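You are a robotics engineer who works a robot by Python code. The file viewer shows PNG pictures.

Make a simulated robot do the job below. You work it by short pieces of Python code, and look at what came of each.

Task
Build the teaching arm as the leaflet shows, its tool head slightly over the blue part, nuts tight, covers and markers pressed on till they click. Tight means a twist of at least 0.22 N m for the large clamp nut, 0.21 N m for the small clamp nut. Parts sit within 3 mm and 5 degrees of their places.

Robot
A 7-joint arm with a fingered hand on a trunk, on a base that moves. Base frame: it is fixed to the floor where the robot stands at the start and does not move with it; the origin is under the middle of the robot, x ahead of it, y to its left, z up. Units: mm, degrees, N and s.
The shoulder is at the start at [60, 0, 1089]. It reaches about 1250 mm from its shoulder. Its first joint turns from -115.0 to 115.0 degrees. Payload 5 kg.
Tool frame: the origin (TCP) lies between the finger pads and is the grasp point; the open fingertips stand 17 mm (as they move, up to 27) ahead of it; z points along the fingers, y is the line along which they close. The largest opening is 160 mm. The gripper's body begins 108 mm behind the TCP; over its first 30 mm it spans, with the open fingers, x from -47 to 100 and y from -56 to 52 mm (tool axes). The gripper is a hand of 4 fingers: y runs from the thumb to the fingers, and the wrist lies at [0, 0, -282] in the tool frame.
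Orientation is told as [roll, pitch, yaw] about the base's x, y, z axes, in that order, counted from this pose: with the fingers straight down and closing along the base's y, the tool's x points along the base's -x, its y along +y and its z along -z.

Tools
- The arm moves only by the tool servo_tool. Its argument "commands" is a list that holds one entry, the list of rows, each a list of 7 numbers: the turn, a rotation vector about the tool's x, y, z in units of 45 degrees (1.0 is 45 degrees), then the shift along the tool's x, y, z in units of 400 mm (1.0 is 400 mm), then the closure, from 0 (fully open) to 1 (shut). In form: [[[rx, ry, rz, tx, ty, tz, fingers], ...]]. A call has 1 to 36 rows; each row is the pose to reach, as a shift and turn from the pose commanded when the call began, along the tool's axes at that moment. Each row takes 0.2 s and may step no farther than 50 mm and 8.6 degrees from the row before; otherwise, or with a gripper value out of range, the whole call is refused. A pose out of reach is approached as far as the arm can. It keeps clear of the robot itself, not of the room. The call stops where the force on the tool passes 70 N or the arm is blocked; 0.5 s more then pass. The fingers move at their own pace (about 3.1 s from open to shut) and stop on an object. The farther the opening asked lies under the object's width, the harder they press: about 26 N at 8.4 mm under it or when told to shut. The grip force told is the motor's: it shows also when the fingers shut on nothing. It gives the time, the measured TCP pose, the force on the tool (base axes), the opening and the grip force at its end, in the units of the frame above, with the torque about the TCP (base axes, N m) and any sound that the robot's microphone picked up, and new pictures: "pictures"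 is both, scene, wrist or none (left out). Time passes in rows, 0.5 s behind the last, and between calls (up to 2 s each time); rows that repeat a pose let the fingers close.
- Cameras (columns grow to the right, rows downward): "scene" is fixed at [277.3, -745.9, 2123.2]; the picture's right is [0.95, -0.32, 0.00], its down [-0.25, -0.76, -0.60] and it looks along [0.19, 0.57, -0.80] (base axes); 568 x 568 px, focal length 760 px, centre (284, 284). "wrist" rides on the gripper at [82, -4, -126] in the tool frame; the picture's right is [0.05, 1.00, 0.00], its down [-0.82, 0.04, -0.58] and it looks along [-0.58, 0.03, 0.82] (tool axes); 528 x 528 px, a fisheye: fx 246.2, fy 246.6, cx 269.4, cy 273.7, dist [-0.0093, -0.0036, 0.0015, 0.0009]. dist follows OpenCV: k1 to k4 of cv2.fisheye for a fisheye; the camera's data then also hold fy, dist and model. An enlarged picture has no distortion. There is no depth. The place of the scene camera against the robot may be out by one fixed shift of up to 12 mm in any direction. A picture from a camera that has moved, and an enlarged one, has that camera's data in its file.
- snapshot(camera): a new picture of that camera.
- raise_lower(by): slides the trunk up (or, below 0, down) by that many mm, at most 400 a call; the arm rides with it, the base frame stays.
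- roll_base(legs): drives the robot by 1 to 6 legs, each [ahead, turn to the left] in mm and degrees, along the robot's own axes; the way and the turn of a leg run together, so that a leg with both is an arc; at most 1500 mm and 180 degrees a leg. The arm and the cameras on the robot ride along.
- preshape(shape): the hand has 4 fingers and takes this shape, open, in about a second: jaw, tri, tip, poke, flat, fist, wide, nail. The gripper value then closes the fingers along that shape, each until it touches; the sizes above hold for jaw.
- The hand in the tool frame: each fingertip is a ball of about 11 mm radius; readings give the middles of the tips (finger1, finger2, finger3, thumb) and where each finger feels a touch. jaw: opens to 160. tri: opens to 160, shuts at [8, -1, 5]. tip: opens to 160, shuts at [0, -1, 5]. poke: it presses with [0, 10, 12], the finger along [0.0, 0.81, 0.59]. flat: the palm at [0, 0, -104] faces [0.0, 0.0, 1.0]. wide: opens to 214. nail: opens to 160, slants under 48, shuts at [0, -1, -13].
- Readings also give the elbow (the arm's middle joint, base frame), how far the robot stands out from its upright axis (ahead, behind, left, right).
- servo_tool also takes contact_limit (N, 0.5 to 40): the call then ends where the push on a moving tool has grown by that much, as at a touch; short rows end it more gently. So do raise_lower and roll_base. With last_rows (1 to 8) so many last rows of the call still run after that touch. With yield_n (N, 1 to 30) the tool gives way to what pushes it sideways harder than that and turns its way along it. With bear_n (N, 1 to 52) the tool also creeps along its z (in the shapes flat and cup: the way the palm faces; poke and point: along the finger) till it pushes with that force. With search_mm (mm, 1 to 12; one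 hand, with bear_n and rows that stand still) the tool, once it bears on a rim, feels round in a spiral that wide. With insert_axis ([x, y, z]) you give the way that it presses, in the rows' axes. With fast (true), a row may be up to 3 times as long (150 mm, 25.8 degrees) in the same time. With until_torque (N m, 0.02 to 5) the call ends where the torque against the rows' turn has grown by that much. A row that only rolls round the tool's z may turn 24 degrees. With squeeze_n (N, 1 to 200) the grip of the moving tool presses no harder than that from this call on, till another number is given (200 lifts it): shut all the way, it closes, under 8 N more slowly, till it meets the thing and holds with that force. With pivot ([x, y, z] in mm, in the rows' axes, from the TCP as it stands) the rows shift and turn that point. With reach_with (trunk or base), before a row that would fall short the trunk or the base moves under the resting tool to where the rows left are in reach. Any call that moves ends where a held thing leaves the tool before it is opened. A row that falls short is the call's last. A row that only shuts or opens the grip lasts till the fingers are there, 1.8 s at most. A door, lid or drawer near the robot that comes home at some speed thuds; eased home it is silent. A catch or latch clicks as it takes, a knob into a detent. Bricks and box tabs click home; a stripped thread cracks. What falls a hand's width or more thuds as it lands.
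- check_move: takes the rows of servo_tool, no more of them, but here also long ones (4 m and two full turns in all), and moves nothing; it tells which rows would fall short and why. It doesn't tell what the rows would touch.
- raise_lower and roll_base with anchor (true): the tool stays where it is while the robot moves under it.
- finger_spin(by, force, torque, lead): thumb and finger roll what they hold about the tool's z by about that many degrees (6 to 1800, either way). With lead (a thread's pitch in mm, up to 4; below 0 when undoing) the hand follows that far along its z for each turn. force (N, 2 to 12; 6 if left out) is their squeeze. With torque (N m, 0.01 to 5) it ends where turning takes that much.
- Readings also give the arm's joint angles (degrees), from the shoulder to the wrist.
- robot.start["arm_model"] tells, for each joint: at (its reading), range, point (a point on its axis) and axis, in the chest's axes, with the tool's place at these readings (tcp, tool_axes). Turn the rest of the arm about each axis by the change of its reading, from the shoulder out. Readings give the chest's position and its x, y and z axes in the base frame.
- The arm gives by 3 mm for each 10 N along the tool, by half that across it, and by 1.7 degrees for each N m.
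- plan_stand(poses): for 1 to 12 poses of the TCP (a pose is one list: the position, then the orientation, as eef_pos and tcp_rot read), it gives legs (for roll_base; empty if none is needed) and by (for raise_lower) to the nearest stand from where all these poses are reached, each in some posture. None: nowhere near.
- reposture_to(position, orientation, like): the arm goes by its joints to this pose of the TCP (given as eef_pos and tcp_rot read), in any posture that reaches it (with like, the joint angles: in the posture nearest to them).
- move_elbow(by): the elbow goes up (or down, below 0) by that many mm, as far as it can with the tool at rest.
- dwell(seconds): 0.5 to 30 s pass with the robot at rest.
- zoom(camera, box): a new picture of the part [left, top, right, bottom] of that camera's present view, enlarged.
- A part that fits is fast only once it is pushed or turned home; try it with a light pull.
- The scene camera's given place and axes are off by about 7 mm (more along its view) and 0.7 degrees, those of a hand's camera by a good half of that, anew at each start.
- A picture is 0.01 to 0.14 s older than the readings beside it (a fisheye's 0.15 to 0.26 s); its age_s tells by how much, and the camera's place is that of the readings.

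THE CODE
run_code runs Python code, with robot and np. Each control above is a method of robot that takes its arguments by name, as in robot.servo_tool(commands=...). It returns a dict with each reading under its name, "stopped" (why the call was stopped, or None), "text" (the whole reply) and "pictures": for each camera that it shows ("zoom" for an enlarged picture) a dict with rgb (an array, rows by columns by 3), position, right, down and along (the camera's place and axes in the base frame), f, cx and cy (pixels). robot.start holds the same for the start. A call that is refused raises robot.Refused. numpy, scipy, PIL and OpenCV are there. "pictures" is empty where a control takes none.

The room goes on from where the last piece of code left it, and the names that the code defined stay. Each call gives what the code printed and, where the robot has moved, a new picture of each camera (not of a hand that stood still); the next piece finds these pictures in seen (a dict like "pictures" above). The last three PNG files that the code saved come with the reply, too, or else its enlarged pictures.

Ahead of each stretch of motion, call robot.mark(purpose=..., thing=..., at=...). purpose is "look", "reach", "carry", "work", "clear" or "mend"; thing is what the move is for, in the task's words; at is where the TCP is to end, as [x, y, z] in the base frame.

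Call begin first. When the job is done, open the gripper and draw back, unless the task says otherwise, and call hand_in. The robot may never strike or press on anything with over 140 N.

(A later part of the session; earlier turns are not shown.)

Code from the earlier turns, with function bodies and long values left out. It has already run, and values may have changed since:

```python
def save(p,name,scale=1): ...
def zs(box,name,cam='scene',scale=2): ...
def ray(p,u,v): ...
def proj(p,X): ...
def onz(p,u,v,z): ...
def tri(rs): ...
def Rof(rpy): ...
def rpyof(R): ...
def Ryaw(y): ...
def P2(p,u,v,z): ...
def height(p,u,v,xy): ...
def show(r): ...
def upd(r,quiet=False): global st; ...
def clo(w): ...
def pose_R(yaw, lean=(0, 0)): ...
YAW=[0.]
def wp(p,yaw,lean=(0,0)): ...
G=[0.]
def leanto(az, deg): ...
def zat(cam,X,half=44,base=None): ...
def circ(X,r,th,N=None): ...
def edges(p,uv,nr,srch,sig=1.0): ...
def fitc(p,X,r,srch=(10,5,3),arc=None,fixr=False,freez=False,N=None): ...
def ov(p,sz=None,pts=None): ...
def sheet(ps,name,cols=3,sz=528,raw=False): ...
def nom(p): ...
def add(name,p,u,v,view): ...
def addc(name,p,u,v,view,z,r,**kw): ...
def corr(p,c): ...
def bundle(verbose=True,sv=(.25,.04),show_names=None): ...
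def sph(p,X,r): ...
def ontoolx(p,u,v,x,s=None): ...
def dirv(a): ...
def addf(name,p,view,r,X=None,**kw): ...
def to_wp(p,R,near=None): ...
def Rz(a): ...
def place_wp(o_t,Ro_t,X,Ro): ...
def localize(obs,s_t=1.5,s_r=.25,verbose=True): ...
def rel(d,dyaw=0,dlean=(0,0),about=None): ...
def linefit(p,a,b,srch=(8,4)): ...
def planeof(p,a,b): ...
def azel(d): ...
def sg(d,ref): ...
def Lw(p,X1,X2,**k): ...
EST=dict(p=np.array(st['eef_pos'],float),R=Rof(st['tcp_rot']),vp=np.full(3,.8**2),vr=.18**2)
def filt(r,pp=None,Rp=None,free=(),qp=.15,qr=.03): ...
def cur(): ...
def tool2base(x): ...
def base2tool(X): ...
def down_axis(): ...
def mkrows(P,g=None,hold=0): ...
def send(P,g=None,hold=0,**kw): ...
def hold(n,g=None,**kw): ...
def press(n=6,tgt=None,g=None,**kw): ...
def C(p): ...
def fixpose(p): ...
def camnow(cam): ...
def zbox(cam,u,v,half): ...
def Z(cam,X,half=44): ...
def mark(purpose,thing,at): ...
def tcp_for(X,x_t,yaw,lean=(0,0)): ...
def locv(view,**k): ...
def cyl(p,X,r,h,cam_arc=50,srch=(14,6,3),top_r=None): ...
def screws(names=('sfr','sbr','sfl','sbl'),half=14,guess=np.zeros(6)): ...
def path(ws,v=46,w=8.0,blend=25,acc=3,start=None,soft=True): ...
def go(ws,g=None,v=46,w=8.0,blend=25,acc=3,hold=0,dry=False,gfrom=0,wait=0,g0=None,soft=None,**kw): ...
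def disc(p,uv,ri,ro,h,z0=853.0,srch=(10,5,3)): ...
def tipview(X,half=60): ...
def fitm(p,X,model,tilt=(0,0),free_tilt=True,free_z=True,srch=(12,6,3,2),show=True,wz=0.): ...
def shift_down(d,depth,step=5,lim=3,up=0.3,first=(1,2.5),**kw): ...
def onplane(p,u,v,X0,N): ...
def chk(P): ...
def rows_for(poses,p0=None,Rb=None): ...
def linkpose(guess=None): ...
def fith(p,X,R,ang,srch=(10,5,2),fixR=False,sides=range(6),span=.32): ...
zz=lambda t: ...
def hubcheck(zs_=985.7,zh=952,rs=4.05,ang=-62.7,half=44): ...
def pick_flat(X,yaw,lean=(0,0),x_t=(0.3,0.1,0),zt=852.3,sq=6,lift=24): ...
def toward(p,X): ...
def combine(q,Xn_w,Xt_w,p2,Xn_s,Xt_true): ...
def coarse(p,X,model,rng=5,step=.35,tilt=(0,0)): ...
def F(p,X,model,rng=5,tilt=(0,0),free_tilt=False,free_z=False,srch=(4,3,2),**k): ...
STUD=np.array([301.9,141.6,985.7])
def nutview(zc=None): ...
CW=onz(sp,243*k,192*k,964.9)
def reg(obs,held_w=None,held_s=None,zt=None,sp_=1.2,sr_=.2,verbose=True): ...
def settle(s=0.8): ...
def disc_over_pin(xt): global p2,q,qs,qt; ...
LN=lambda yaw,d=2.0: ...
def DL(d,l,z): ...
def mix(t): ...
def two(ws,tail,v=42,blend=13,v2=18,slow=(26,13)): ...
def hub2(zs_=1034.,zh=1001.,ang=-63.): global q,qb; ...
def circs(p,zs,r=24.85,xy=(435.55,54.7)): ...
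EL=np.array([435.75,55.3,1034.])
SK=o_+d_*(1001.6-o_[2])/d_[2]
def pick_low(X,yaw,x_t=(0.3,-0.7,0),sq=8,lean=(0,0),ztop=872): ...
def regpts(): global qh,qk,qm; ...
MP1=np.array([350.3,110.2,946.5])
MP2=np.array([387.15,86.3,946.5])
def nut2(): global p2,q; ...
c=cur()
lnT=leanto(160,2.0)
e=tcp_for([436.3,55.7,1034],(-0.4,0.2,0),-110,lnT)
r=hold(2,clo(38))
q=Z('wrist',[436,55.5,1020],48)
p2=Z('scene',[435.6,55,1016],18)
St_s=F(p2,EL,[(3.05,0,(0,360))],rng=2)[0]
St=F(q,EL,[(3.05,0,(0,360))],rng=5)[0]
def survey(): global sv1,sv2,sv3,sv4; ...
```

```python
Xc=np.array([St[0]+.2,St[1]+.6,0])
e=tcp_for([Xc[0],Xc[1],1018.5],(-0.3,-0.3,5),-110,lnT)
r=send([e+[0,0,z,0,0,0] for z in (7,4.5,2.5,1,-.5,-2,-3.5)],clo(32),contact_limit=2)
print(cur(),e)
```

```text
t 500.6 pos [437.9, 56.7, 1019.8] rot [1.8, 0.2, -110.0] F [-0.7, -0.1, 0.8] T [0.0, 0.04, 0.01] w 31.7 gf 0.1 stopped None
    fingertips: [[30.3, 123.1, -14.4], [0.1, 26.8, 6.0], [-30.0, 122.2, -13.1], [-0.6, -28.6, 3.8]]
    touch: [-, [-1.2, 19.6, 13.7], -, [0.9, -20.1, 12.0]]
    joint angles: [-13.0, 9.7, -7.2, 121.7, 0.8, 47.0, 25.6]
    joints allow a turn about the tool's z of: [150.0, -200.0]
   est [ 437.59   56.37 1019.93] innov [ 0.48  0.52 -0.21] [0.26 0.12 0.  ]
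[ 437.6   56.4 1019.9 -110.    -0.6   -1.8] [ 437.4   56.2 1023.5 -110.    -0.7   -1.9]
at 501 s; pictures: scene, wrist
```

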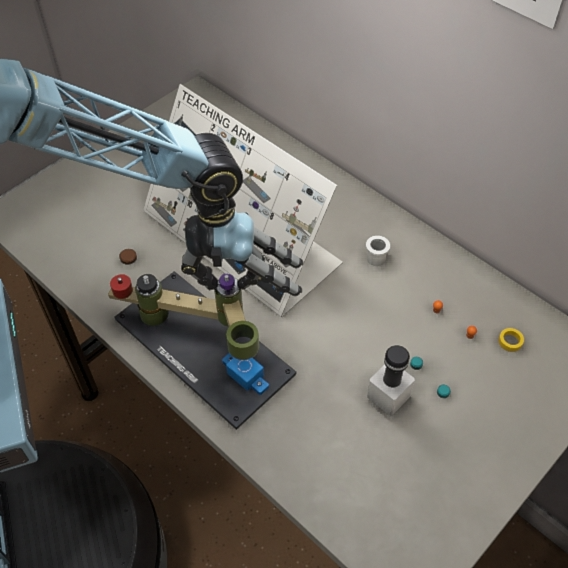

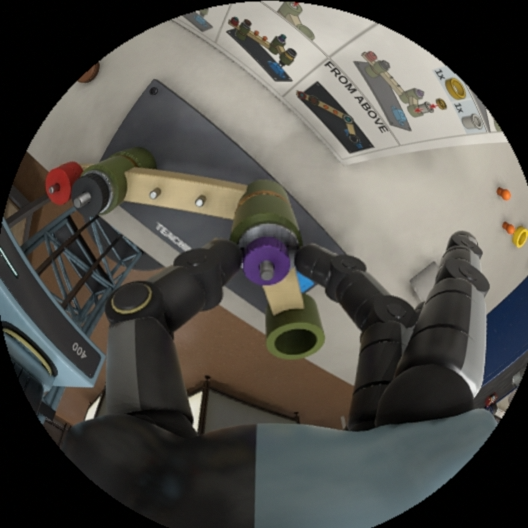

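```python
r=send([rel([0,0,2.6])])
ZT=EST['p'][2]
mark('work','small clamp nut',cur())
r=robot.finger_spin(by=1080,lead=0.05,force=5)
show(r);upd(r,True);filt(r,EST['p'],EST['R'],(0,1,2));G[0]=clo(r['grip_width'])
nut2()
```

```text
t 501.1 pos [438.6, 56.2, 1022.5] rot [1.8, 0.2, -110.0] F [0.0, 0.1, -0.2] T [0.03, 0.0, 0.01] w 32.0 gf 0.0 stopped None
    fingertips: [[30.3, 123.1, -14.4], [0.1, 26.8, 6.0], [-30.0, 122.2, -13.1], [-0.6, -28.6, 3.8]]
    joint angles: [-13.0, 9.6, -7.2, 121.5, 0.7, 47.2, 25.7]
    joints allow a turn about the tool's z of: [150.0, -200.0]
   est [ 437.87   56.32 1022.52] innov [ 1.01 -0.17 -0.03] [0.17 0.08 0.  ]
t 565.1 pos [439.0, 56.6, 1023.5] rot [-0.5, 0.8, 118.9] F [0.0, -0.6, -1.0] T [0.02, 0.03, 0.01] w 32.6 gf 0.1 stopped None
    mean force: [-0.23, -0.08, 0.22]
    fingertips: [[29.9, 124.3, -15.0], [0.1, 28.4, 6.7], [-30.1, 124.1, -15.1], [-0.3, -29.5, 3.6]]
    joint angles: [-22.2, 10.2, -17.3, 120.9, 3.4, 48.5, 154.4]
    fingers rolled: 1030.0
    strokes: 7
   !! far from the commanded pose
   est [ 439.    56.6 1023.5] innov [1.13 0.28 0.98] [   3.07   -0.64 -131.06]
  fit [ 437.56   57.78 1022.  ] tilt [0. 0.] q 0.82 tool [-1.75  0.7   1.47]
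  fit [ 435.44   52.96 1034.  ] tilt [0. 0.] q 0.85 tool [  1.61   4.79 -10.52]
nut top z 1028.4652634314825
at 565 s; pictures: scene, wrist, 676_zoom.png, 677_zoom.png
```

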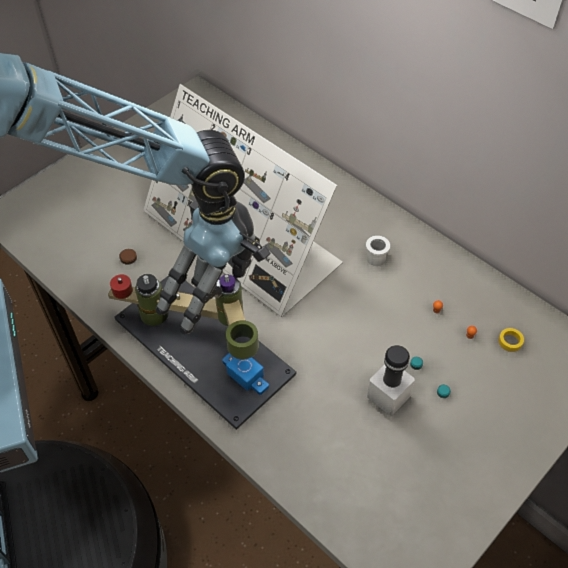

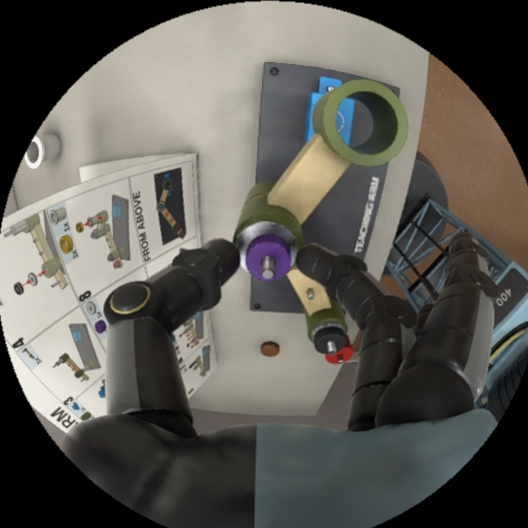

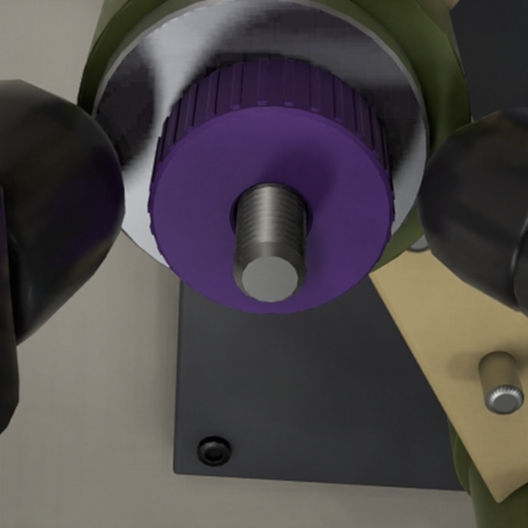

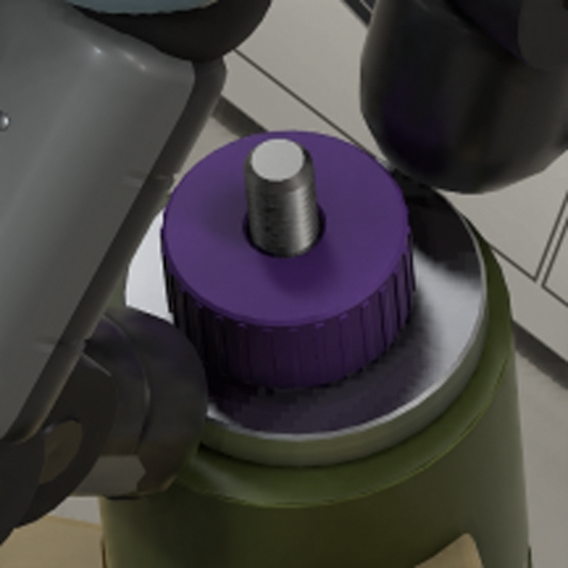

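```python
YAW[0]=-241.1
p2=Z('scene',[437,58,1016],18)
St_s=F(p2,[437.5,58.5,1034],[(3.05,0,(0,360))],rng=4)[0]
def zaxis(p,X,y): 
    o_,d_=toward(p,X);return o_[2]+d_[2]*(y-o_[1])/d_[1]
Ns=F(p2,[St_s[0],St_s[1],1021.5],[(13.75,0,(-30,70)),(14,-.3,(100,200)),(4.4,0,(-70,70))],rng=3)[0]
Ws=F(p2,[St_s[0],St_s[1],1007.6],[(20.6,0,(-10,100))],rng=3)[0]
Hs=F(p2,[St_s[0],St_s[1],1002.3],[(24.8,0,(-20,100))],rng=3)[0]
print('nut',zaxis(p2,Ns,St_s[1]),'washer',zaxis(p2,Ws,St_s[1]),'hub',zaxis(p2,Hs,St_s[1]))
q=Z('wrist',[437,58,1018],48)
St=F(q,St_s,[(3.05,0,(0,360))],rng=5)[0]
sheet([p2,q],'z2.png',2,sz=650)
survey()
```

```text
fit [ 437.77   58.25 1034.  ] tilt [0. 0.] q 1.0 tool [ -1.89   0.19 -10.53]
  fit [ 437.83   58.04 1021.5 ] tilt [0. 0.] q 0.88 tool [-1.85  0.34  1.97]
  fit [ 439.57   58.31 1007.6 ] tilt [0. 0.] q 1.0 tool [-1.44 -1.19 15.89]
  fit [ 437.69   57.33 1002.3 ] tilt [0. 0.] q 0.95 tool [-1.57  0.98 21.17]
nut 1021.2206726024228 washer 1007.6825799772296 hub 1001.0461362008637
  fit [ 437.48   58.04 1034.  ] tilt [0. 0.] q 0.97 tool [ -1.85   0.54 -10.53]
blue (array([431.5, -49.9, 898.2]), np.float64(11.499429496559957), np.float64(1.0))
sbr [509.2, -69.2, 866.2] (array([508.2, -69.8, 866.2]), np.float64(3.8635723930199735), np.float64(0.5666666666666667))
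sfr [388.6, -131.4, 866.2] (array([ 388.6, -131.4,  866.2]), np.float64(4.752575020020201), np.float64(0.8666666666666667))
sfl [239.6, 157.8, 866.2] (array([239.4, 157.9, 866.2]), np.float64(4.722150854806288), np.float64(0.825))
sbl [360.1, 219.8, 866.2] (array([358.6, 219.3, 866.2]), np.float64(3.806288966630389), np.float64(0.5166666666666667))
  fit [301.78 141.76 985.7 ] tilt [0. 0.] q 1.0 tool [-141.44   79.18   35.14]
  fit [254.7  170.25 964.9 ] tilt [0. 0.] q 0.81 tool [-189.44  106.77   55.03]
main [301.8 141.8 985.7] cw [254.7 170.2 964.9]
  fit [ 432.65  -46.77 1001.6 ] tilt [0. 0.] q 0.99 tool [87.07 55.78 22.63]
socket [ 432.6  -46.8 1001.6]
  fit [351.39 111.3  946.5 ] tilt [0. 0.] q 0.79 tool [-91.34  50.85  75.29]
  fit [385.53  83.88 946.5 ] tilt [0. 0.] q 0.77 tool [-50.82  34.25  76.  ]
[351.4 111.3 946.5] [385.5  83.9 946.5]
at 565 s; pictures: z2.png, z1.png
```

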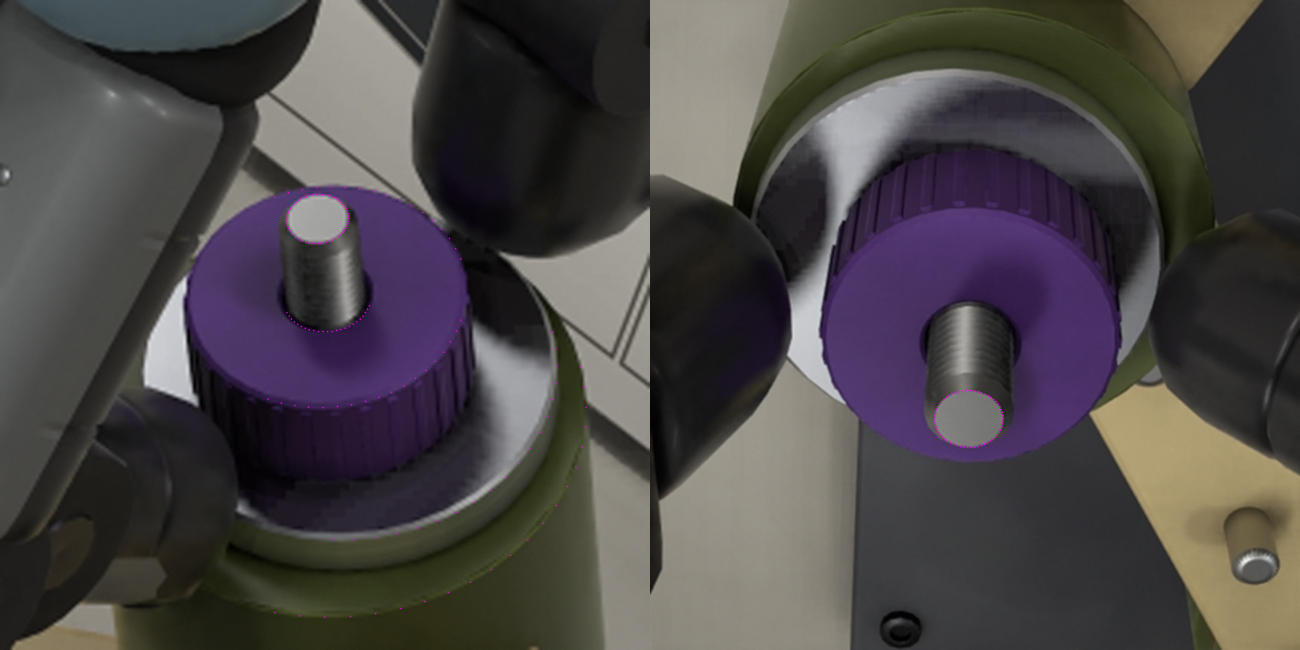

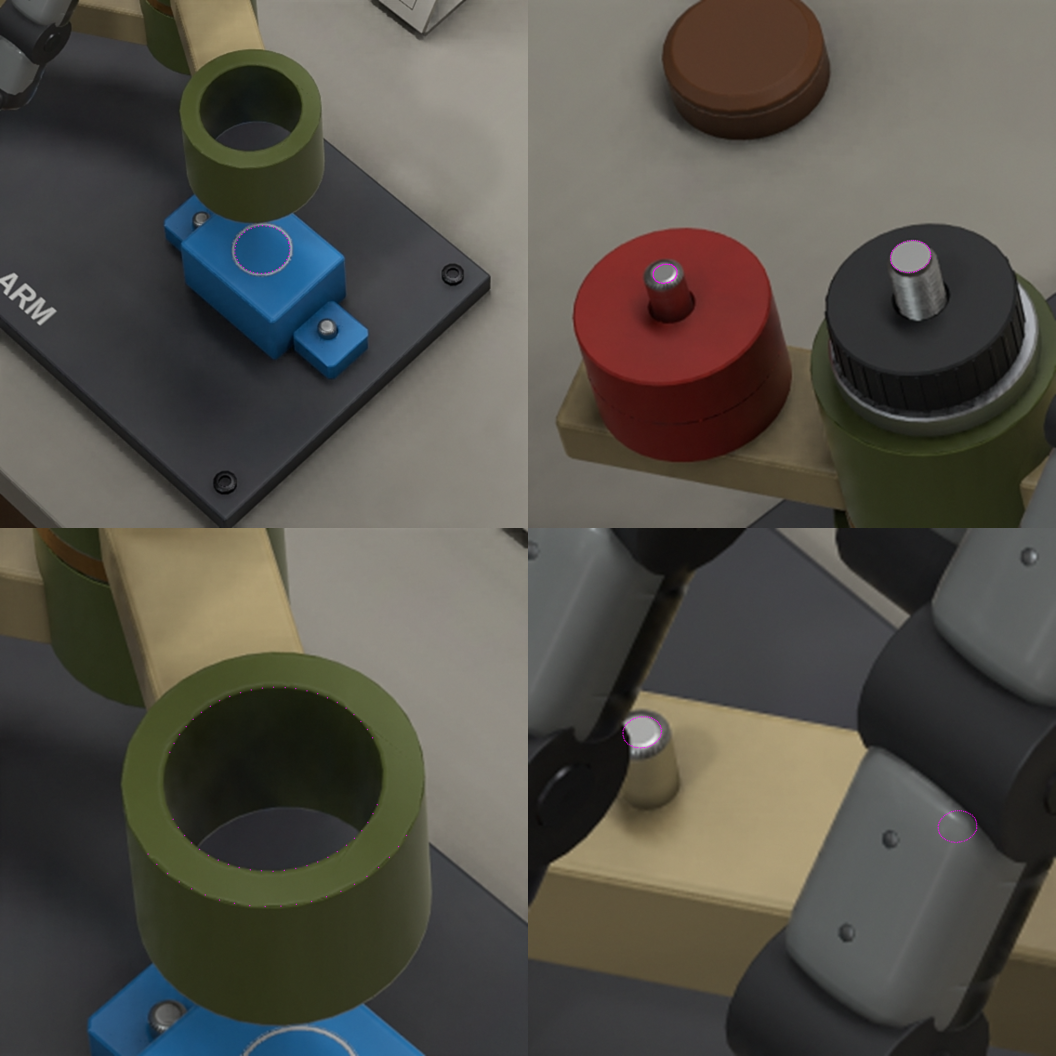

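```python
c=cur();print(c)
Nc=np.array([St[0],St[1],1018.0])       # nut axis in the hand's own reckoning
def at_nut(yaw,X,h=0): return tcp_for([X[0],X[1],ZT-4.9+h],(-0.3,-0.2,5),yaw,leanto(yaw-90,2.0))
Y0=-31
P=[np.r_[c[:3],c[3]+d,c[4:]] for d in np.cumsum([10,18,22,22,22,22,22,22,22,14,7])]
e=at_nut(Y0,Nc,0.8);m=(P[-1]+e)/2;P+= [m,e]
print(np.round(P,1));chk(P)
mark('work','small clamp nut',e)
r=send(P,clo(40))
q=Z('wrist',[437,58,1018],48)
St=F(q,St_s,[(3.05,0,(0,360))],rng=5)[0]
```

```text
[ 439.    56.6 1023.5 -241.1   -0.5   -0.8]
[[ 439.    56.6 1023.5 -231.1   -0.5   -0.8]
 [ 439.    56.6 1023.5 -213.1   -0.5   -0.8]
 [ 439.    56.6 1023.5 -191.1   -0.5   -0.8]
 [ 439.    56.6 1023.5 -169.1   -0.5   -0.8]
 [ 439.    56.6 1023.5 -147.1   -0.5   -0.8]
 [ 439.    56.6 1023.5 -125.1   -0.5   -0.8]
 [ 439.    56.6 1023.5 -103.1   -0.5   -0.8]
 [ 439.    56.6 1023.5  -81.1   -0.5   -0.8]
 [ 439.    56.6 1023.5  -59.1   -0.5   -0.8]
 [ 439.    56.6 1023.5  -45.1   -0.5   -0.8]
 [ 439.    56.6 1023.5  -38.1   -0.5   -0.8]
 [ 438.1   57.4 1023.5  -34.5    0.6   -0.9]
 [ 437.2   58.2 1023.4  -31.     1.7   -1. ]]
13 every row is in reach
t 568.5 pos [434.8, 59.5, 1023.0] rot [2.3, -0.2, -30.9] F [-0.1, -0.6, 0.2] T [-0.02, -0.02, 0.01] w 38.2 gf 0.0 stopped None
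    fingertips: [[29.9, 124.3, -15.0], [0.5, 30.1, 6.8], [-30.1, 124.1, -15.1], [0.1, -32.8, 4.0]]
    joint angles: [1.7, 9.5, 7.8, 121.7, 0.7, 47.4, -53.3]
    joints allow a turn about the tool's z of: [230.0, -120.0]
   est [ 436.     58.87 1023.21] innov [-2.43  1.28 -0.43] [ 0.15 -0.33  0.1 ]
  fit [ 440.28   56.52 1034.  ] tilt [0. 0.] q 1.0 tool [ -4.9    0.6  -10.77]
at 568 s; pictures: scene, wrist, 691_zoom.png
```

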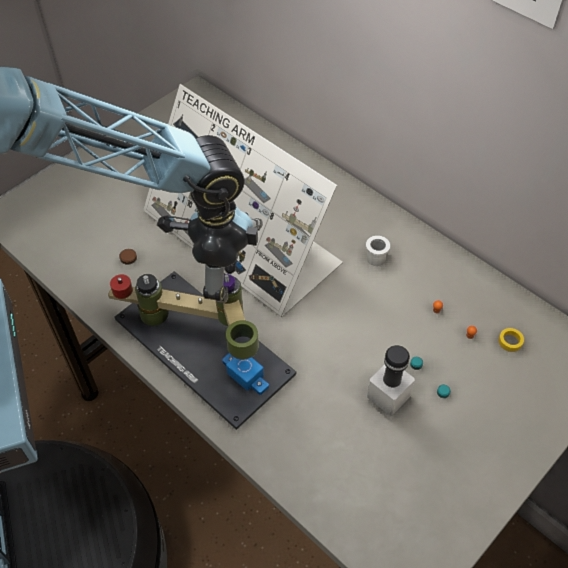

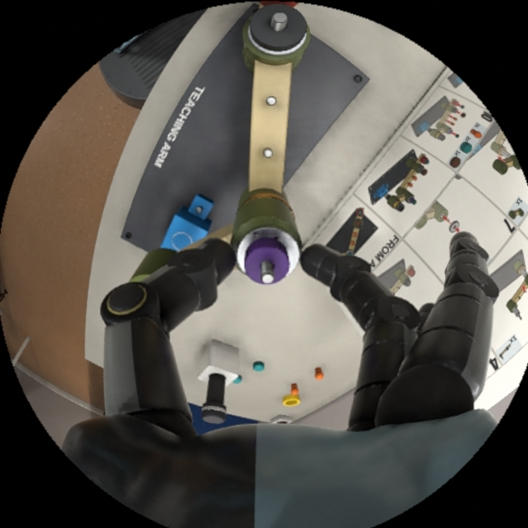

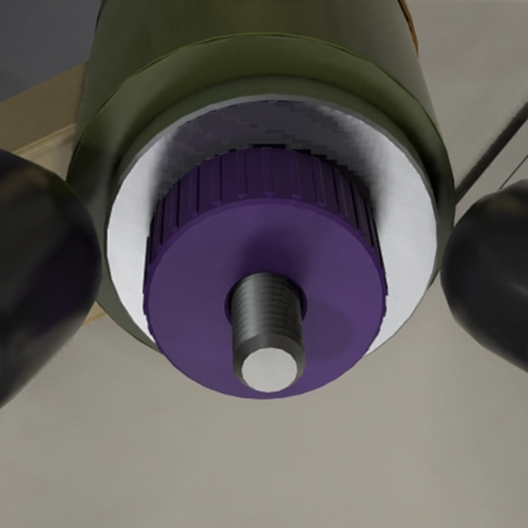

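```python
settle(.8)
q=Z('wrist',[437,58,1018],48)
St=F(q,St,[(3.05,0,(0,360))],rng=5)[0]
Hw=F(q,[St[0],St[1],1002.0],[(24.8,0,(-90,90))],rng=4)[0]
qa=Z('wrist',STUD,14);A_=F(qa,STUD,[(3.95,0,(0,360))],rng=6)[0]
qb=Z('wrist',[431.5,-49.9,898.2],20);Bl=F(qb,[431.5,-49.9,898.2],[(11.5,0,(0,360))],rng=5)[0]
qm=Z('wrist',[369,99,946],40);B1=F(qm,MP1,[(2.45,0,(0,360))],rng=4)[0];B2=F(qm,MP2+[1,1.5,0],[(2.45,0,(0,360))],rng=4)[0]
sm=Z('scene',[368,97,946],16);m1s=F(sm,[351.2,111.5,946.5],[(2.45,0,(0,360))],rng=2)[0];m2s=F(sm,[388.3,88.3,946.5],[(2.45,0,(0,360))],rng=2)[0]
x=reg([(q,St,St_s,.2),(qa,A_,[301.8,141.75,985.7],.5),(qb,Bl,[431.5,-49.9,898.2],.5),(qm,B1,m1s,.4),(qm,B2,m2s,.4)])
sheet([q,qa,qb,qm,sm],'z1.png',3)
```

```text
est [ 435.75   58.92 1023.07] innov [-0.7   0.13 -0.41] [-0.13  0.08 -0.15]
  fit [ 440.24   57.49 1034.  ] tilt [0. 0.] q 1.0 tool [ -4.61   1.49 -10.88]
  fit [ 439.07   58.34 1002.  ] tilt [0. 0.] q 0.82 tool [-3.11  0.45 21.1 ]
  fit [301.51 143.01 985.7 ] tilt [0. 0.] q 0.95 tool [158.44   1.58  37.17]
  fit [432.33 -49.43 898.2 ] tilt [0. 0.] q 0.7 tool [-52.65 -99.15 121.41]
  fit [351.47 112.32 946.5 ] tilt [0. 0.] q 0.95 tool [99.88 -0.43 76.43]
  fit [389.16  88.91 946.5 ] tilt [0. 0.] q 0.95 tool [55.52 -1.09 76.48]
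  fit [351.08 111.61 946.5 ] tilt [0. 0.] q 0.82 tool [99.85 -1.25 76.4 ]
  fit [388.39  88.35 946.5 ] tilt [0. 0.] q 0.84 tool [55.89 -1.96 76.45]
  pose corr [-0.83 -0.13 -2.13 -0.3  -0.14  0.01] held [] +- [] chi2 8.8
  res [0.9 0.2 1.1 0.3 0.6]
at 569 s; pictures: scene, wrist, z1.png
```

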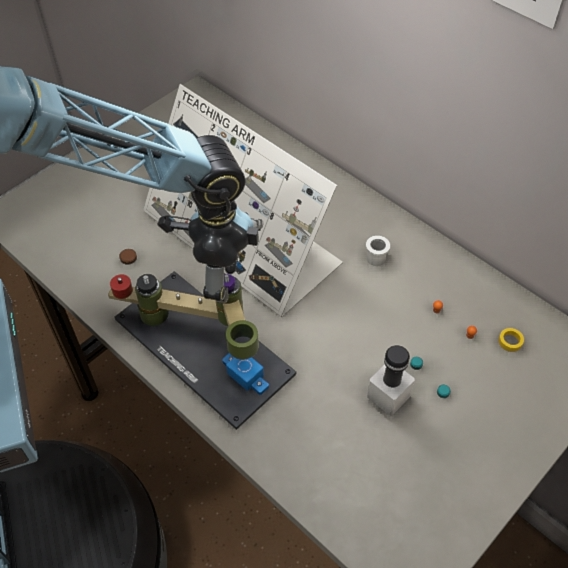

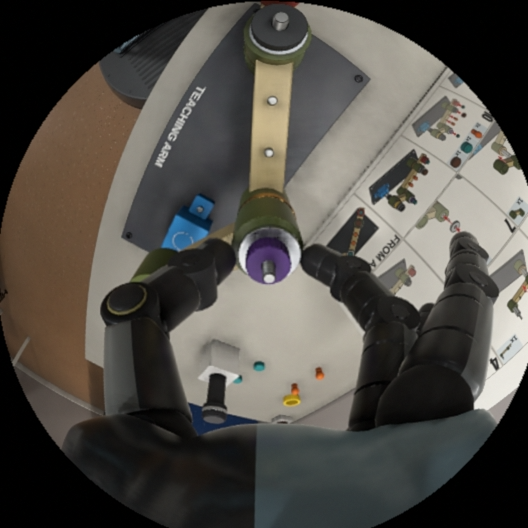

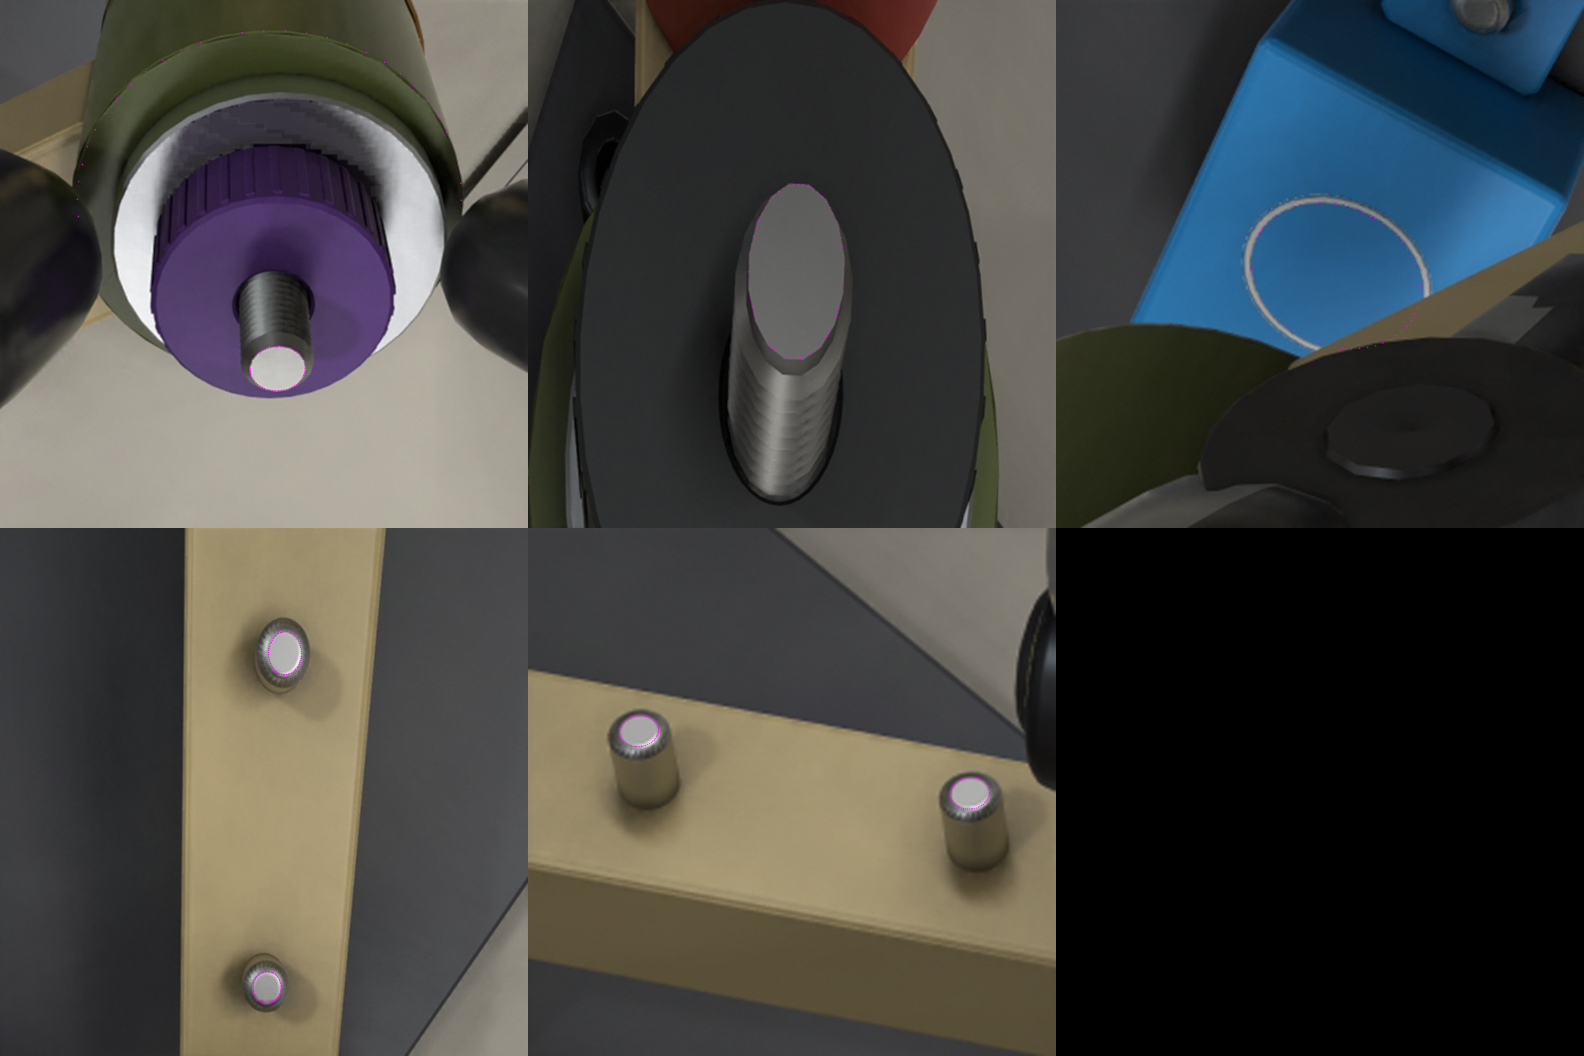

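```python
CORR=np.array([x[0],x[1],0]);ELN=np.array([436.08,55.55,1034.])
e=at_nut(-31,St_s-CORR,0.7)
r=send([(cur()+e)/2,e,e],[clo(34),clo(32),1.0],squeeze_n=8)
r=hold(1,1.0)
ds=np.cumsum([3,6]+[8.2]*25)
P=[at_nut(-31-d,(St_s+(ELN-St_s)*min(1,(i+1)/6))-CORR,0.7-0.5*d/214) for i,d in enumerate(ds)]
r=send(P,1.0,until_torque=0.14)
print(cur())
p2=Z('scene',[437,57,1016],18);q=Z('wrist',[437,56,1018],48)
St_s=F(p2,[436.5,56.5,1034],[(3.05,0,(0,360))],rng=4)[0]
```

```text
t 571.2 pos [439.6, 59.6, 1023.6] rot [2.0, -0.1, -31.1] F [0.5, 0.3, 0.3] T [0.01, -0.01, -0.02] w 23.9 gf 8.2 stopped None
    fingertips: [[30.4, 110.7, -3.5], [-0.4, 21.4, 5.4], [-30.4, 109.6, -3.0], [-0.3, -26.6, 4.6]]
    touch: [-, [0.4, 13.3, 6.1], -, [-0.2, -16.3, 4.7]]
    joint angles: [1.6, 9.8, 7.7, 121.1, 0.5, 47.9, -52.9]
    joints allow a turn about the tool's z of: [230.0, -120.0]
   est [ 438.7    58.84 1023.4 ] innov [1.24 1.05 0.27] [-0.05 -0.09 -0.1 ]
t 571.9 pos [439.7, 59.7, 1023.7] rot [2.0, -0.1, -31.1] F [0.0, -0.6, -0.5] T [-0.03, 0.03, 0.0] w 23.9 gf 7.8 stopped None
    mean force: [-0.21, -0.41, 0.25]
    fingertips: [[30.8, 98.8, 3.0], [-0.4, 21.4, 5.4], [-30.3, 100.1, 2.3], [-0.3, -26.6, 4.6]]
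    touch: [-, [0.2, 12.0, 6.4], -, [0.5, -15.9, 5.3]]
    joint angles: [1.6, 9.8, 7.7, 121.1, 0.5, 47.9, -52.9]
    joints allow a turn about the tool's z of: [230.0, -120.0]
t 577.7 pos [436.3, 55.0, 1024.2] rot [2.0, -0.1, 114.7] F [-3.3, 0.1, 0.0] T [0.01, 0.0, 0.03] w 22.7 gf 7.5 stopped None
    fingertips: [[30.5, 95.1, 4.4], [-0.4, 21.4, 5.4], [-30.4, 95.1, 4.3], [-0.8, -24.2, 4.8]]
    touch: [-, [0.7, 12.9, 5.6], -, [-0.6, -14.9, 6.3]]
    joint angles: [-22.0, 11.6, -17.6, 119.2, 3.7, 51.6, 157.8]
    joints allow a turn about the tool's z of: [20.0, -340.0]
   est [ 436.85   55.3  1023.16] innov [-0.72 -0.39  1.37] [ 0.09  0.04 -0.3 ]
[ 436.8   55.3 1023.2 -245.1   -0.8    1.8]
  fit [ 437.07   57.11 1034.  ] tilt [0. 0.] q 1.0 tool [ -1.56  -0.59 -10.87]
at 578 s; pictures: scene, wrist, 703_zoom.png, 704_zoom.png
```

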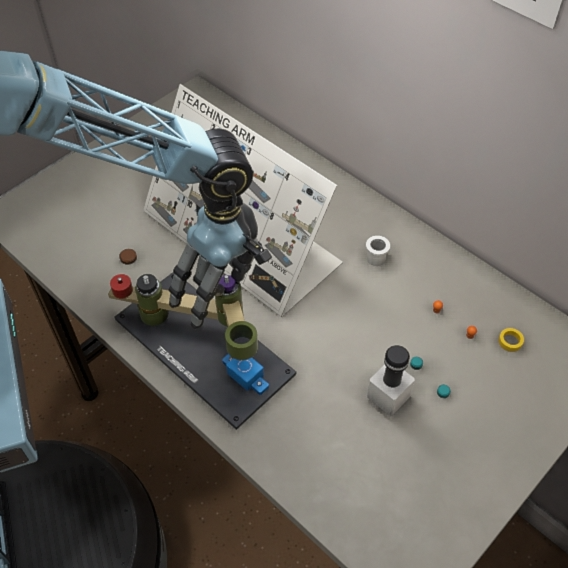

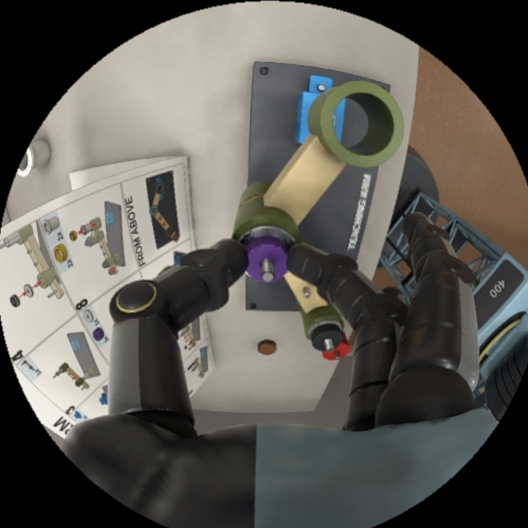

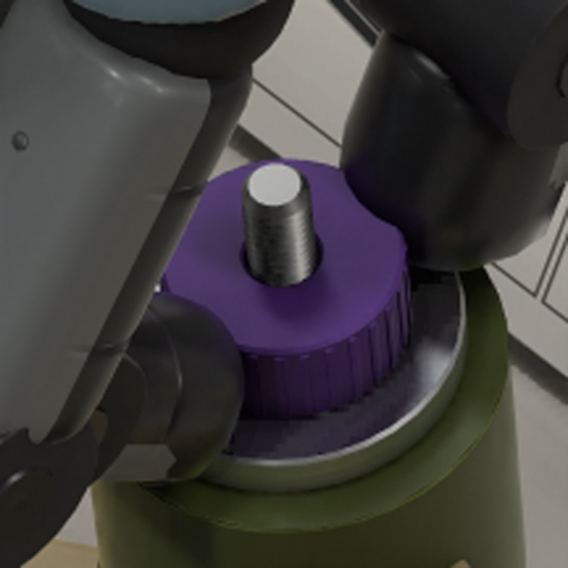

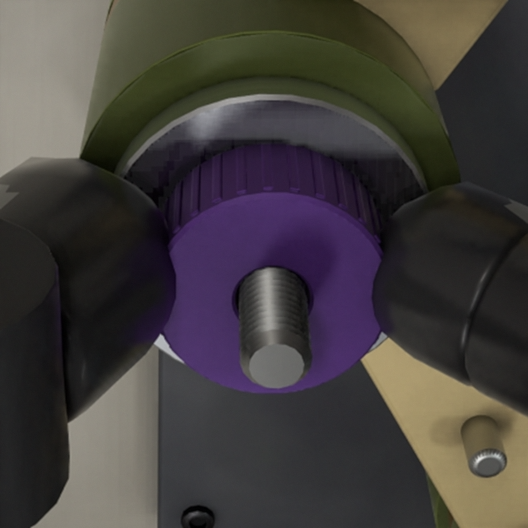

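```python
c=cur()
r=hold(1,clo(38))
P=[np.r_[c[:3],c[3]+d,c[4:]] for d in np.cumsum([10,18,22,22,22,22,22,22,12,5])]
e=at_nut(-65,St_s-CORR+[-.6,0,0],0.0);m=(P[-1]+e)/2;P+= [m,e]
r=send(P,clo(38));settle(.8)
q=Z('wrist',[437,57,1018],48);p2=Z('scene',[437,57,1016],18)
St_s=F(p2,St_s,[(3.05,0,(0,360))],rng=3)[0]
St=F(q,St_s+[0,0,2.1],[(3.05,0,(0,360))],rng=5)[0]
Hw=F(q,[St[0],St[1],1004.1],[(24.8,0,(-90,90))],rng=4)[0]
Ns=F(p2,[St_s[0],St_s[1],1020.5],[(13.75,0,(-10,70)),(14,-.3,(100,220)),(4.4,0,(-70,70))],rng=3)[0];print('nut',zaxis(p2,Ns,St_s[1]))
sheet([q,p2],'z1.png',2)
```

```text
t 579.5 pos [436.5, 55.1, 1024.1] rot [1.9, -0.1, 115.2] F [0.6, 0.0, 0.6] T [0.03, 0.0, 0.03] w 37.3 gf 0.0 stopped None
    mean force: [-0.63, 0.11, 0.33]
    fingertips: [[30.0, 124.6, -13.9], [0.7, 28.6, 6.8], [-30.6, 124.0, -14.7], [0.0, -31.8, 4.5]]
    joint angles: [-22.0, 11.6, -17.6, 119.2, 3.7, 51.6, 157.6]
    joints allow a turn about the tool's z of: [20.0, -340.0]
t 582.6 pos [436.8, 59.2, 1022.3] rot [2.0, 0.2, -65.0] F [0.4, -0.1, 0.4] T [0.03, 0.02, -0.03] w 37.7 gf 0.1 stopped None
    fingertips: [[30.0, 124.6, -13.9], [0.7, 28.6, 6.8], [-29.6, 124.8, -14.6], [0.0, -31.8, 4.5]]
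    joint angles: [-1.1, 9.4, 5.2, 121.7, -0.1, 47.1, -18.4]
    joints allow a turn about the tool's z of: [200.0, -160.0]
   est [ 437.12   57.88 1022.56] innov [-0.4   1.68 -0.33] [ 0.18  0.08 -0.  ]
   est [ 436.95   58.13 1022.53] innov [-0.82  1.22 -0.16] [ 0.14  0.07 -0.1 ]
  fit [ 437.03   57.18 1034.  ] tilt [0. 0.] q 1.0 tool [ -0.88   0.07 -11.48]
  fit [ 438.04   56.37 1036.1 ] tilt [0. 0.] q 1.0 tool [ -2.04   0.71 -13.56]
  fit [ 437.7    56.67 1004.1 ] tilt [0. 0.] q 0.85 tool [-1.65 -0.58 18.42]
  fit [ 437.13   57.12 1020.5 ] tilt [0. 0.] q 0.87 tool [-1.   -0.33  2.01]
nut 1020.4197522377638
at 583 s; pictures: scene, wrist, z1.png
```

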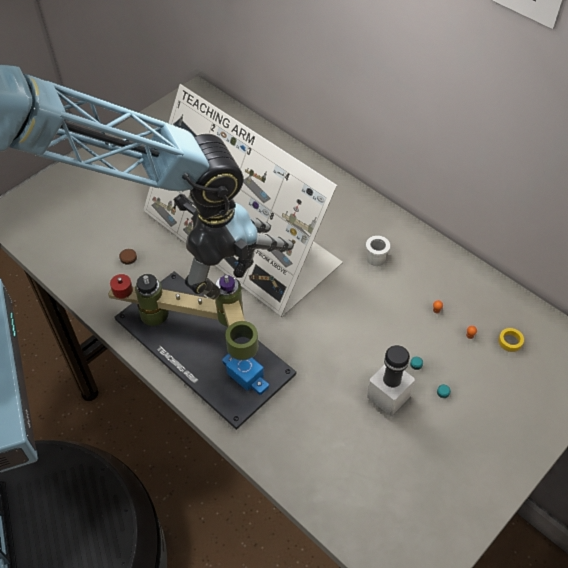

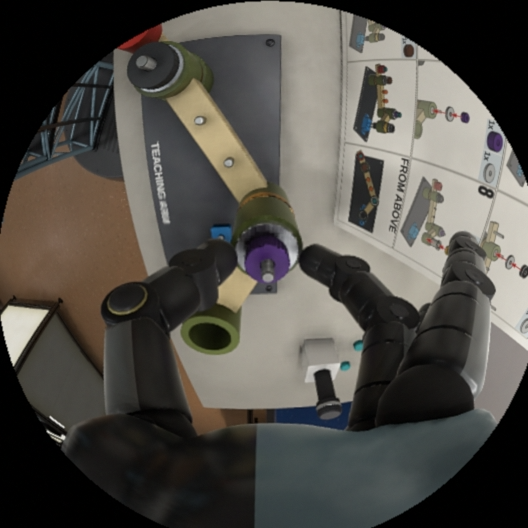

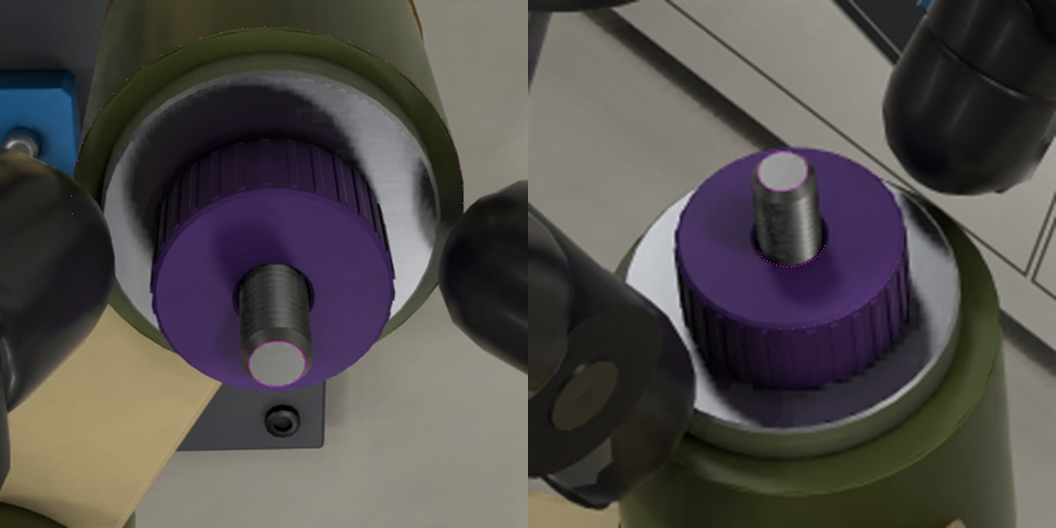

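```python
Nc=np.array([437.9,56.5,0])
e=at_nut(-65,Nc,0.1)
r=send([(cur()+e)/2,e,e],[clo(33),clo(31),1.0],squeeze_n=18)
r=hold(1,1.0)
ds=np.cumsum([2,4]+[5.5]*31)
P=[at_nut(-65-d,Nc+np.array([-.7,-1.1,0])*min(1,(i+1)/5),0.1-0.3*d/170) for i,d in enumerate(ds)]
r=send(P,1.0,until_torque=0.16)
print(cur())
p2=Z('scene',[437,57,1016],18);q=Z('wrist',[437,56,1018],48)
St_s=F(p2,[436.5,56.5,1034],[(3.05,0,(0,360))],rng=4)[0]
```

```text
t 585.1 pos [436.6, 57.2, 1023.4] rot [2.0, 0.2, -65.1] F [1.2, -0.3, 0.8] T [-0.03, -0.04, 0.0] w 24.3 gf 10.0 stopped None
    fingertips: [[29.5, 112.6, -5.3], [-0.9, 20.5, 5.7], [-30.2, 113.6, -5.9], [0.5, -24.6, 3.8]]
    touch: [-, [-1.0, 14.9, 10.3], -, [-1.2, -16.1, 6.8]]
    joint angles: [-1.0, 9.4, 5.2, 121.6, -0.1, 47.1, -18.5]
    joints allow a turn about the tool's z of: [200.0, -160.0]
   est [ 437.57   56.86 1022.86] innov [-1.2   0.42  0.67] [ 0.18  0.08 -0.1 ]
t 585.9 pos [436.4, 57.2, 1023.5] rot [2.0, 0.2, -65.1] F [-0.1, 0.4, 1.6] T [0.07, 0.0, -0.03] w 22.9 gf 16.3 stopped None
    mean force: [0.33, 0.1, 0.82]
    fingertips: [[30.0, 103.1, -0.2], [0.1, 19.5, 5.9], [-29.6, 103.2, -0.2], [0.5, -24.6, 3.8]]
    touch: [-, [0.2, 13.9, 8.0], -, [-1.1, -15.0, 6.0]]
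    joint angles: [-1.0, 9.4, 5.2, 121.6, -0.1, 47.2, -18.4]
    joints allow a turn about the tool's z of: [200.0, -160.0]
t 591.0 pos [438.6, 56.1, 1022.4] rot [1.7, -0.1, -172.2] F [-0.9, 0.1, 1.1] T [0.05, 0.0, -0.05] w 22.6 gf 18.1 stopped stopped in row 21: the torque grew by the amount asked; the commanded pose is now the measured one
    fingertips: [[30.0, 95.5, 4.3], [0.1, 19.5, 5.9], [-30.3, 95.7, 4.4], [0.2, -23.0, 2.8]]
    touch: [-, [-1.0, 13.9, 8.5], -, [0.1, -17.2, 6.4]]
    joint angles: [-13.6, 10.4, -7.3, 120.4, -0.5, 49.4, 89.3]
    joints allow a turn about the tool's z of: [90.0, -270.0]
    stopped in row 21: the torque grew by the amount asked; the commanded pose is now the measured one
   est [ 437.7    55.54 1022.4 ] innov [ 1.1   0.68 -0.14] [0.28 0.14 0.  ]
[ 437.7   55.5 1022.4 -172.2   -1.9   -0.2]
  fit [ 437.28   56.6  1034.  ] tilt [0. 0.] q 0.35 tool [ -0.28  -0.71 -11.63]
at 591 s; pictures: scene, wrist, 715_zoom.png, 716_zoom.png
```

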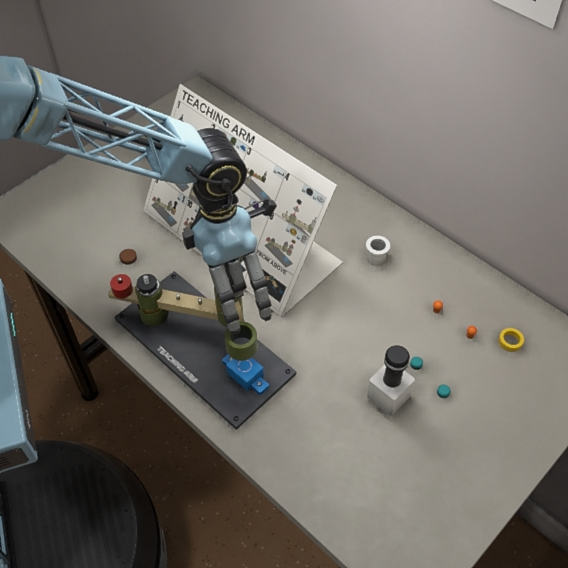

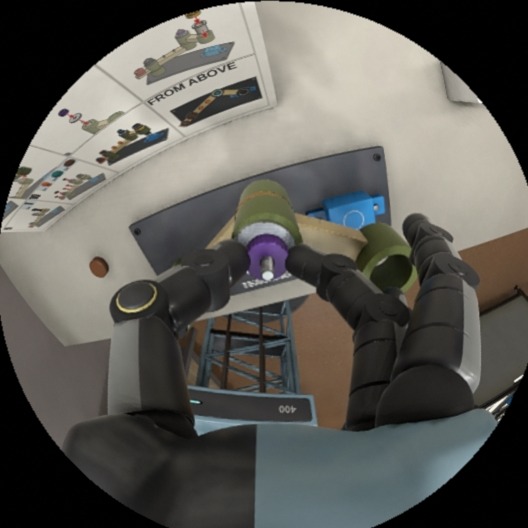

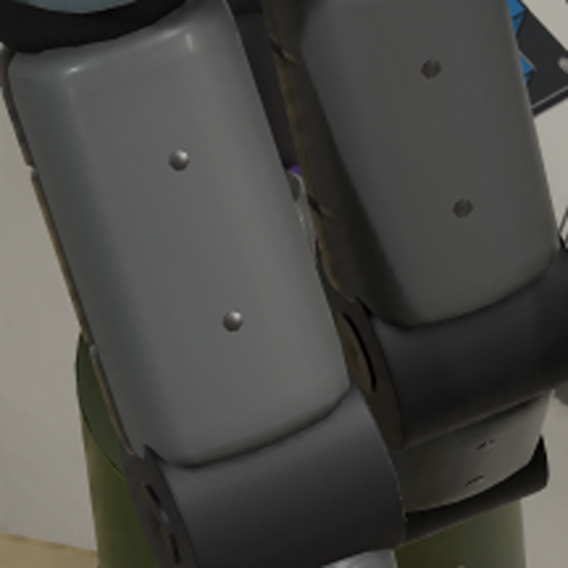

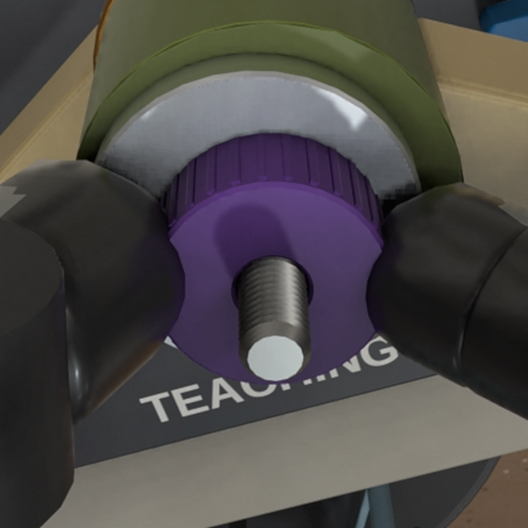

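```python
qa=q
def twist(n,step=1.5,dz=0.,lim=0.4):
    about=tool2base([-0.3,-0.2,5])
    P=[rel([0,0,dz],-step*(i+1),about=about) for i in range(n)]
    r=send(P,1.0,until_torque=lim)
    T=[r['ft_torque'][2]]+[robot.dwell(seconds=0.5)['ft_torque'][2] for i in range(2)]
    print('torque',T,round(np.mean(T),3));return r
r=twist(12,1.5,0.3,0.42)
q=Z('wrist',[437,56,1018],48)
```

```text
t 594.4 pos [436.2, 54.7, 1024.1] rot [1.8, 0.1, 170.0] F [-1.2, -1.2, 0.5] T [0.05, -0.03, 0.21] w 22.2 gf 18.5 stopped None
    fingertips: [[29.8, 95.5, 5.3], [0.1, 19.5, 5.9], [-29.8, 94.6, 4.8], [0.2, -23.0, 2.8]]
    touch: [-, [0.6, 14.6, 9.9], -, [0.2, -16.8, 8.0]]
    joint angles: [-15.5, 10.5, -9.5, 120.2, 0.1, 49.8, 106.3]
    joints allow a turn about the tool's z of: [70.0, -290.0]
   est [ 437.42   55.31 1023.41] innov [-1.49 -0.75  1.4 ] [ 0.12 -0.14  0.2 ]
torque [0.21, 0.16, 0.16] 0.177
at 595 s; pictures: scene, wrist, 721_zoom.png
```

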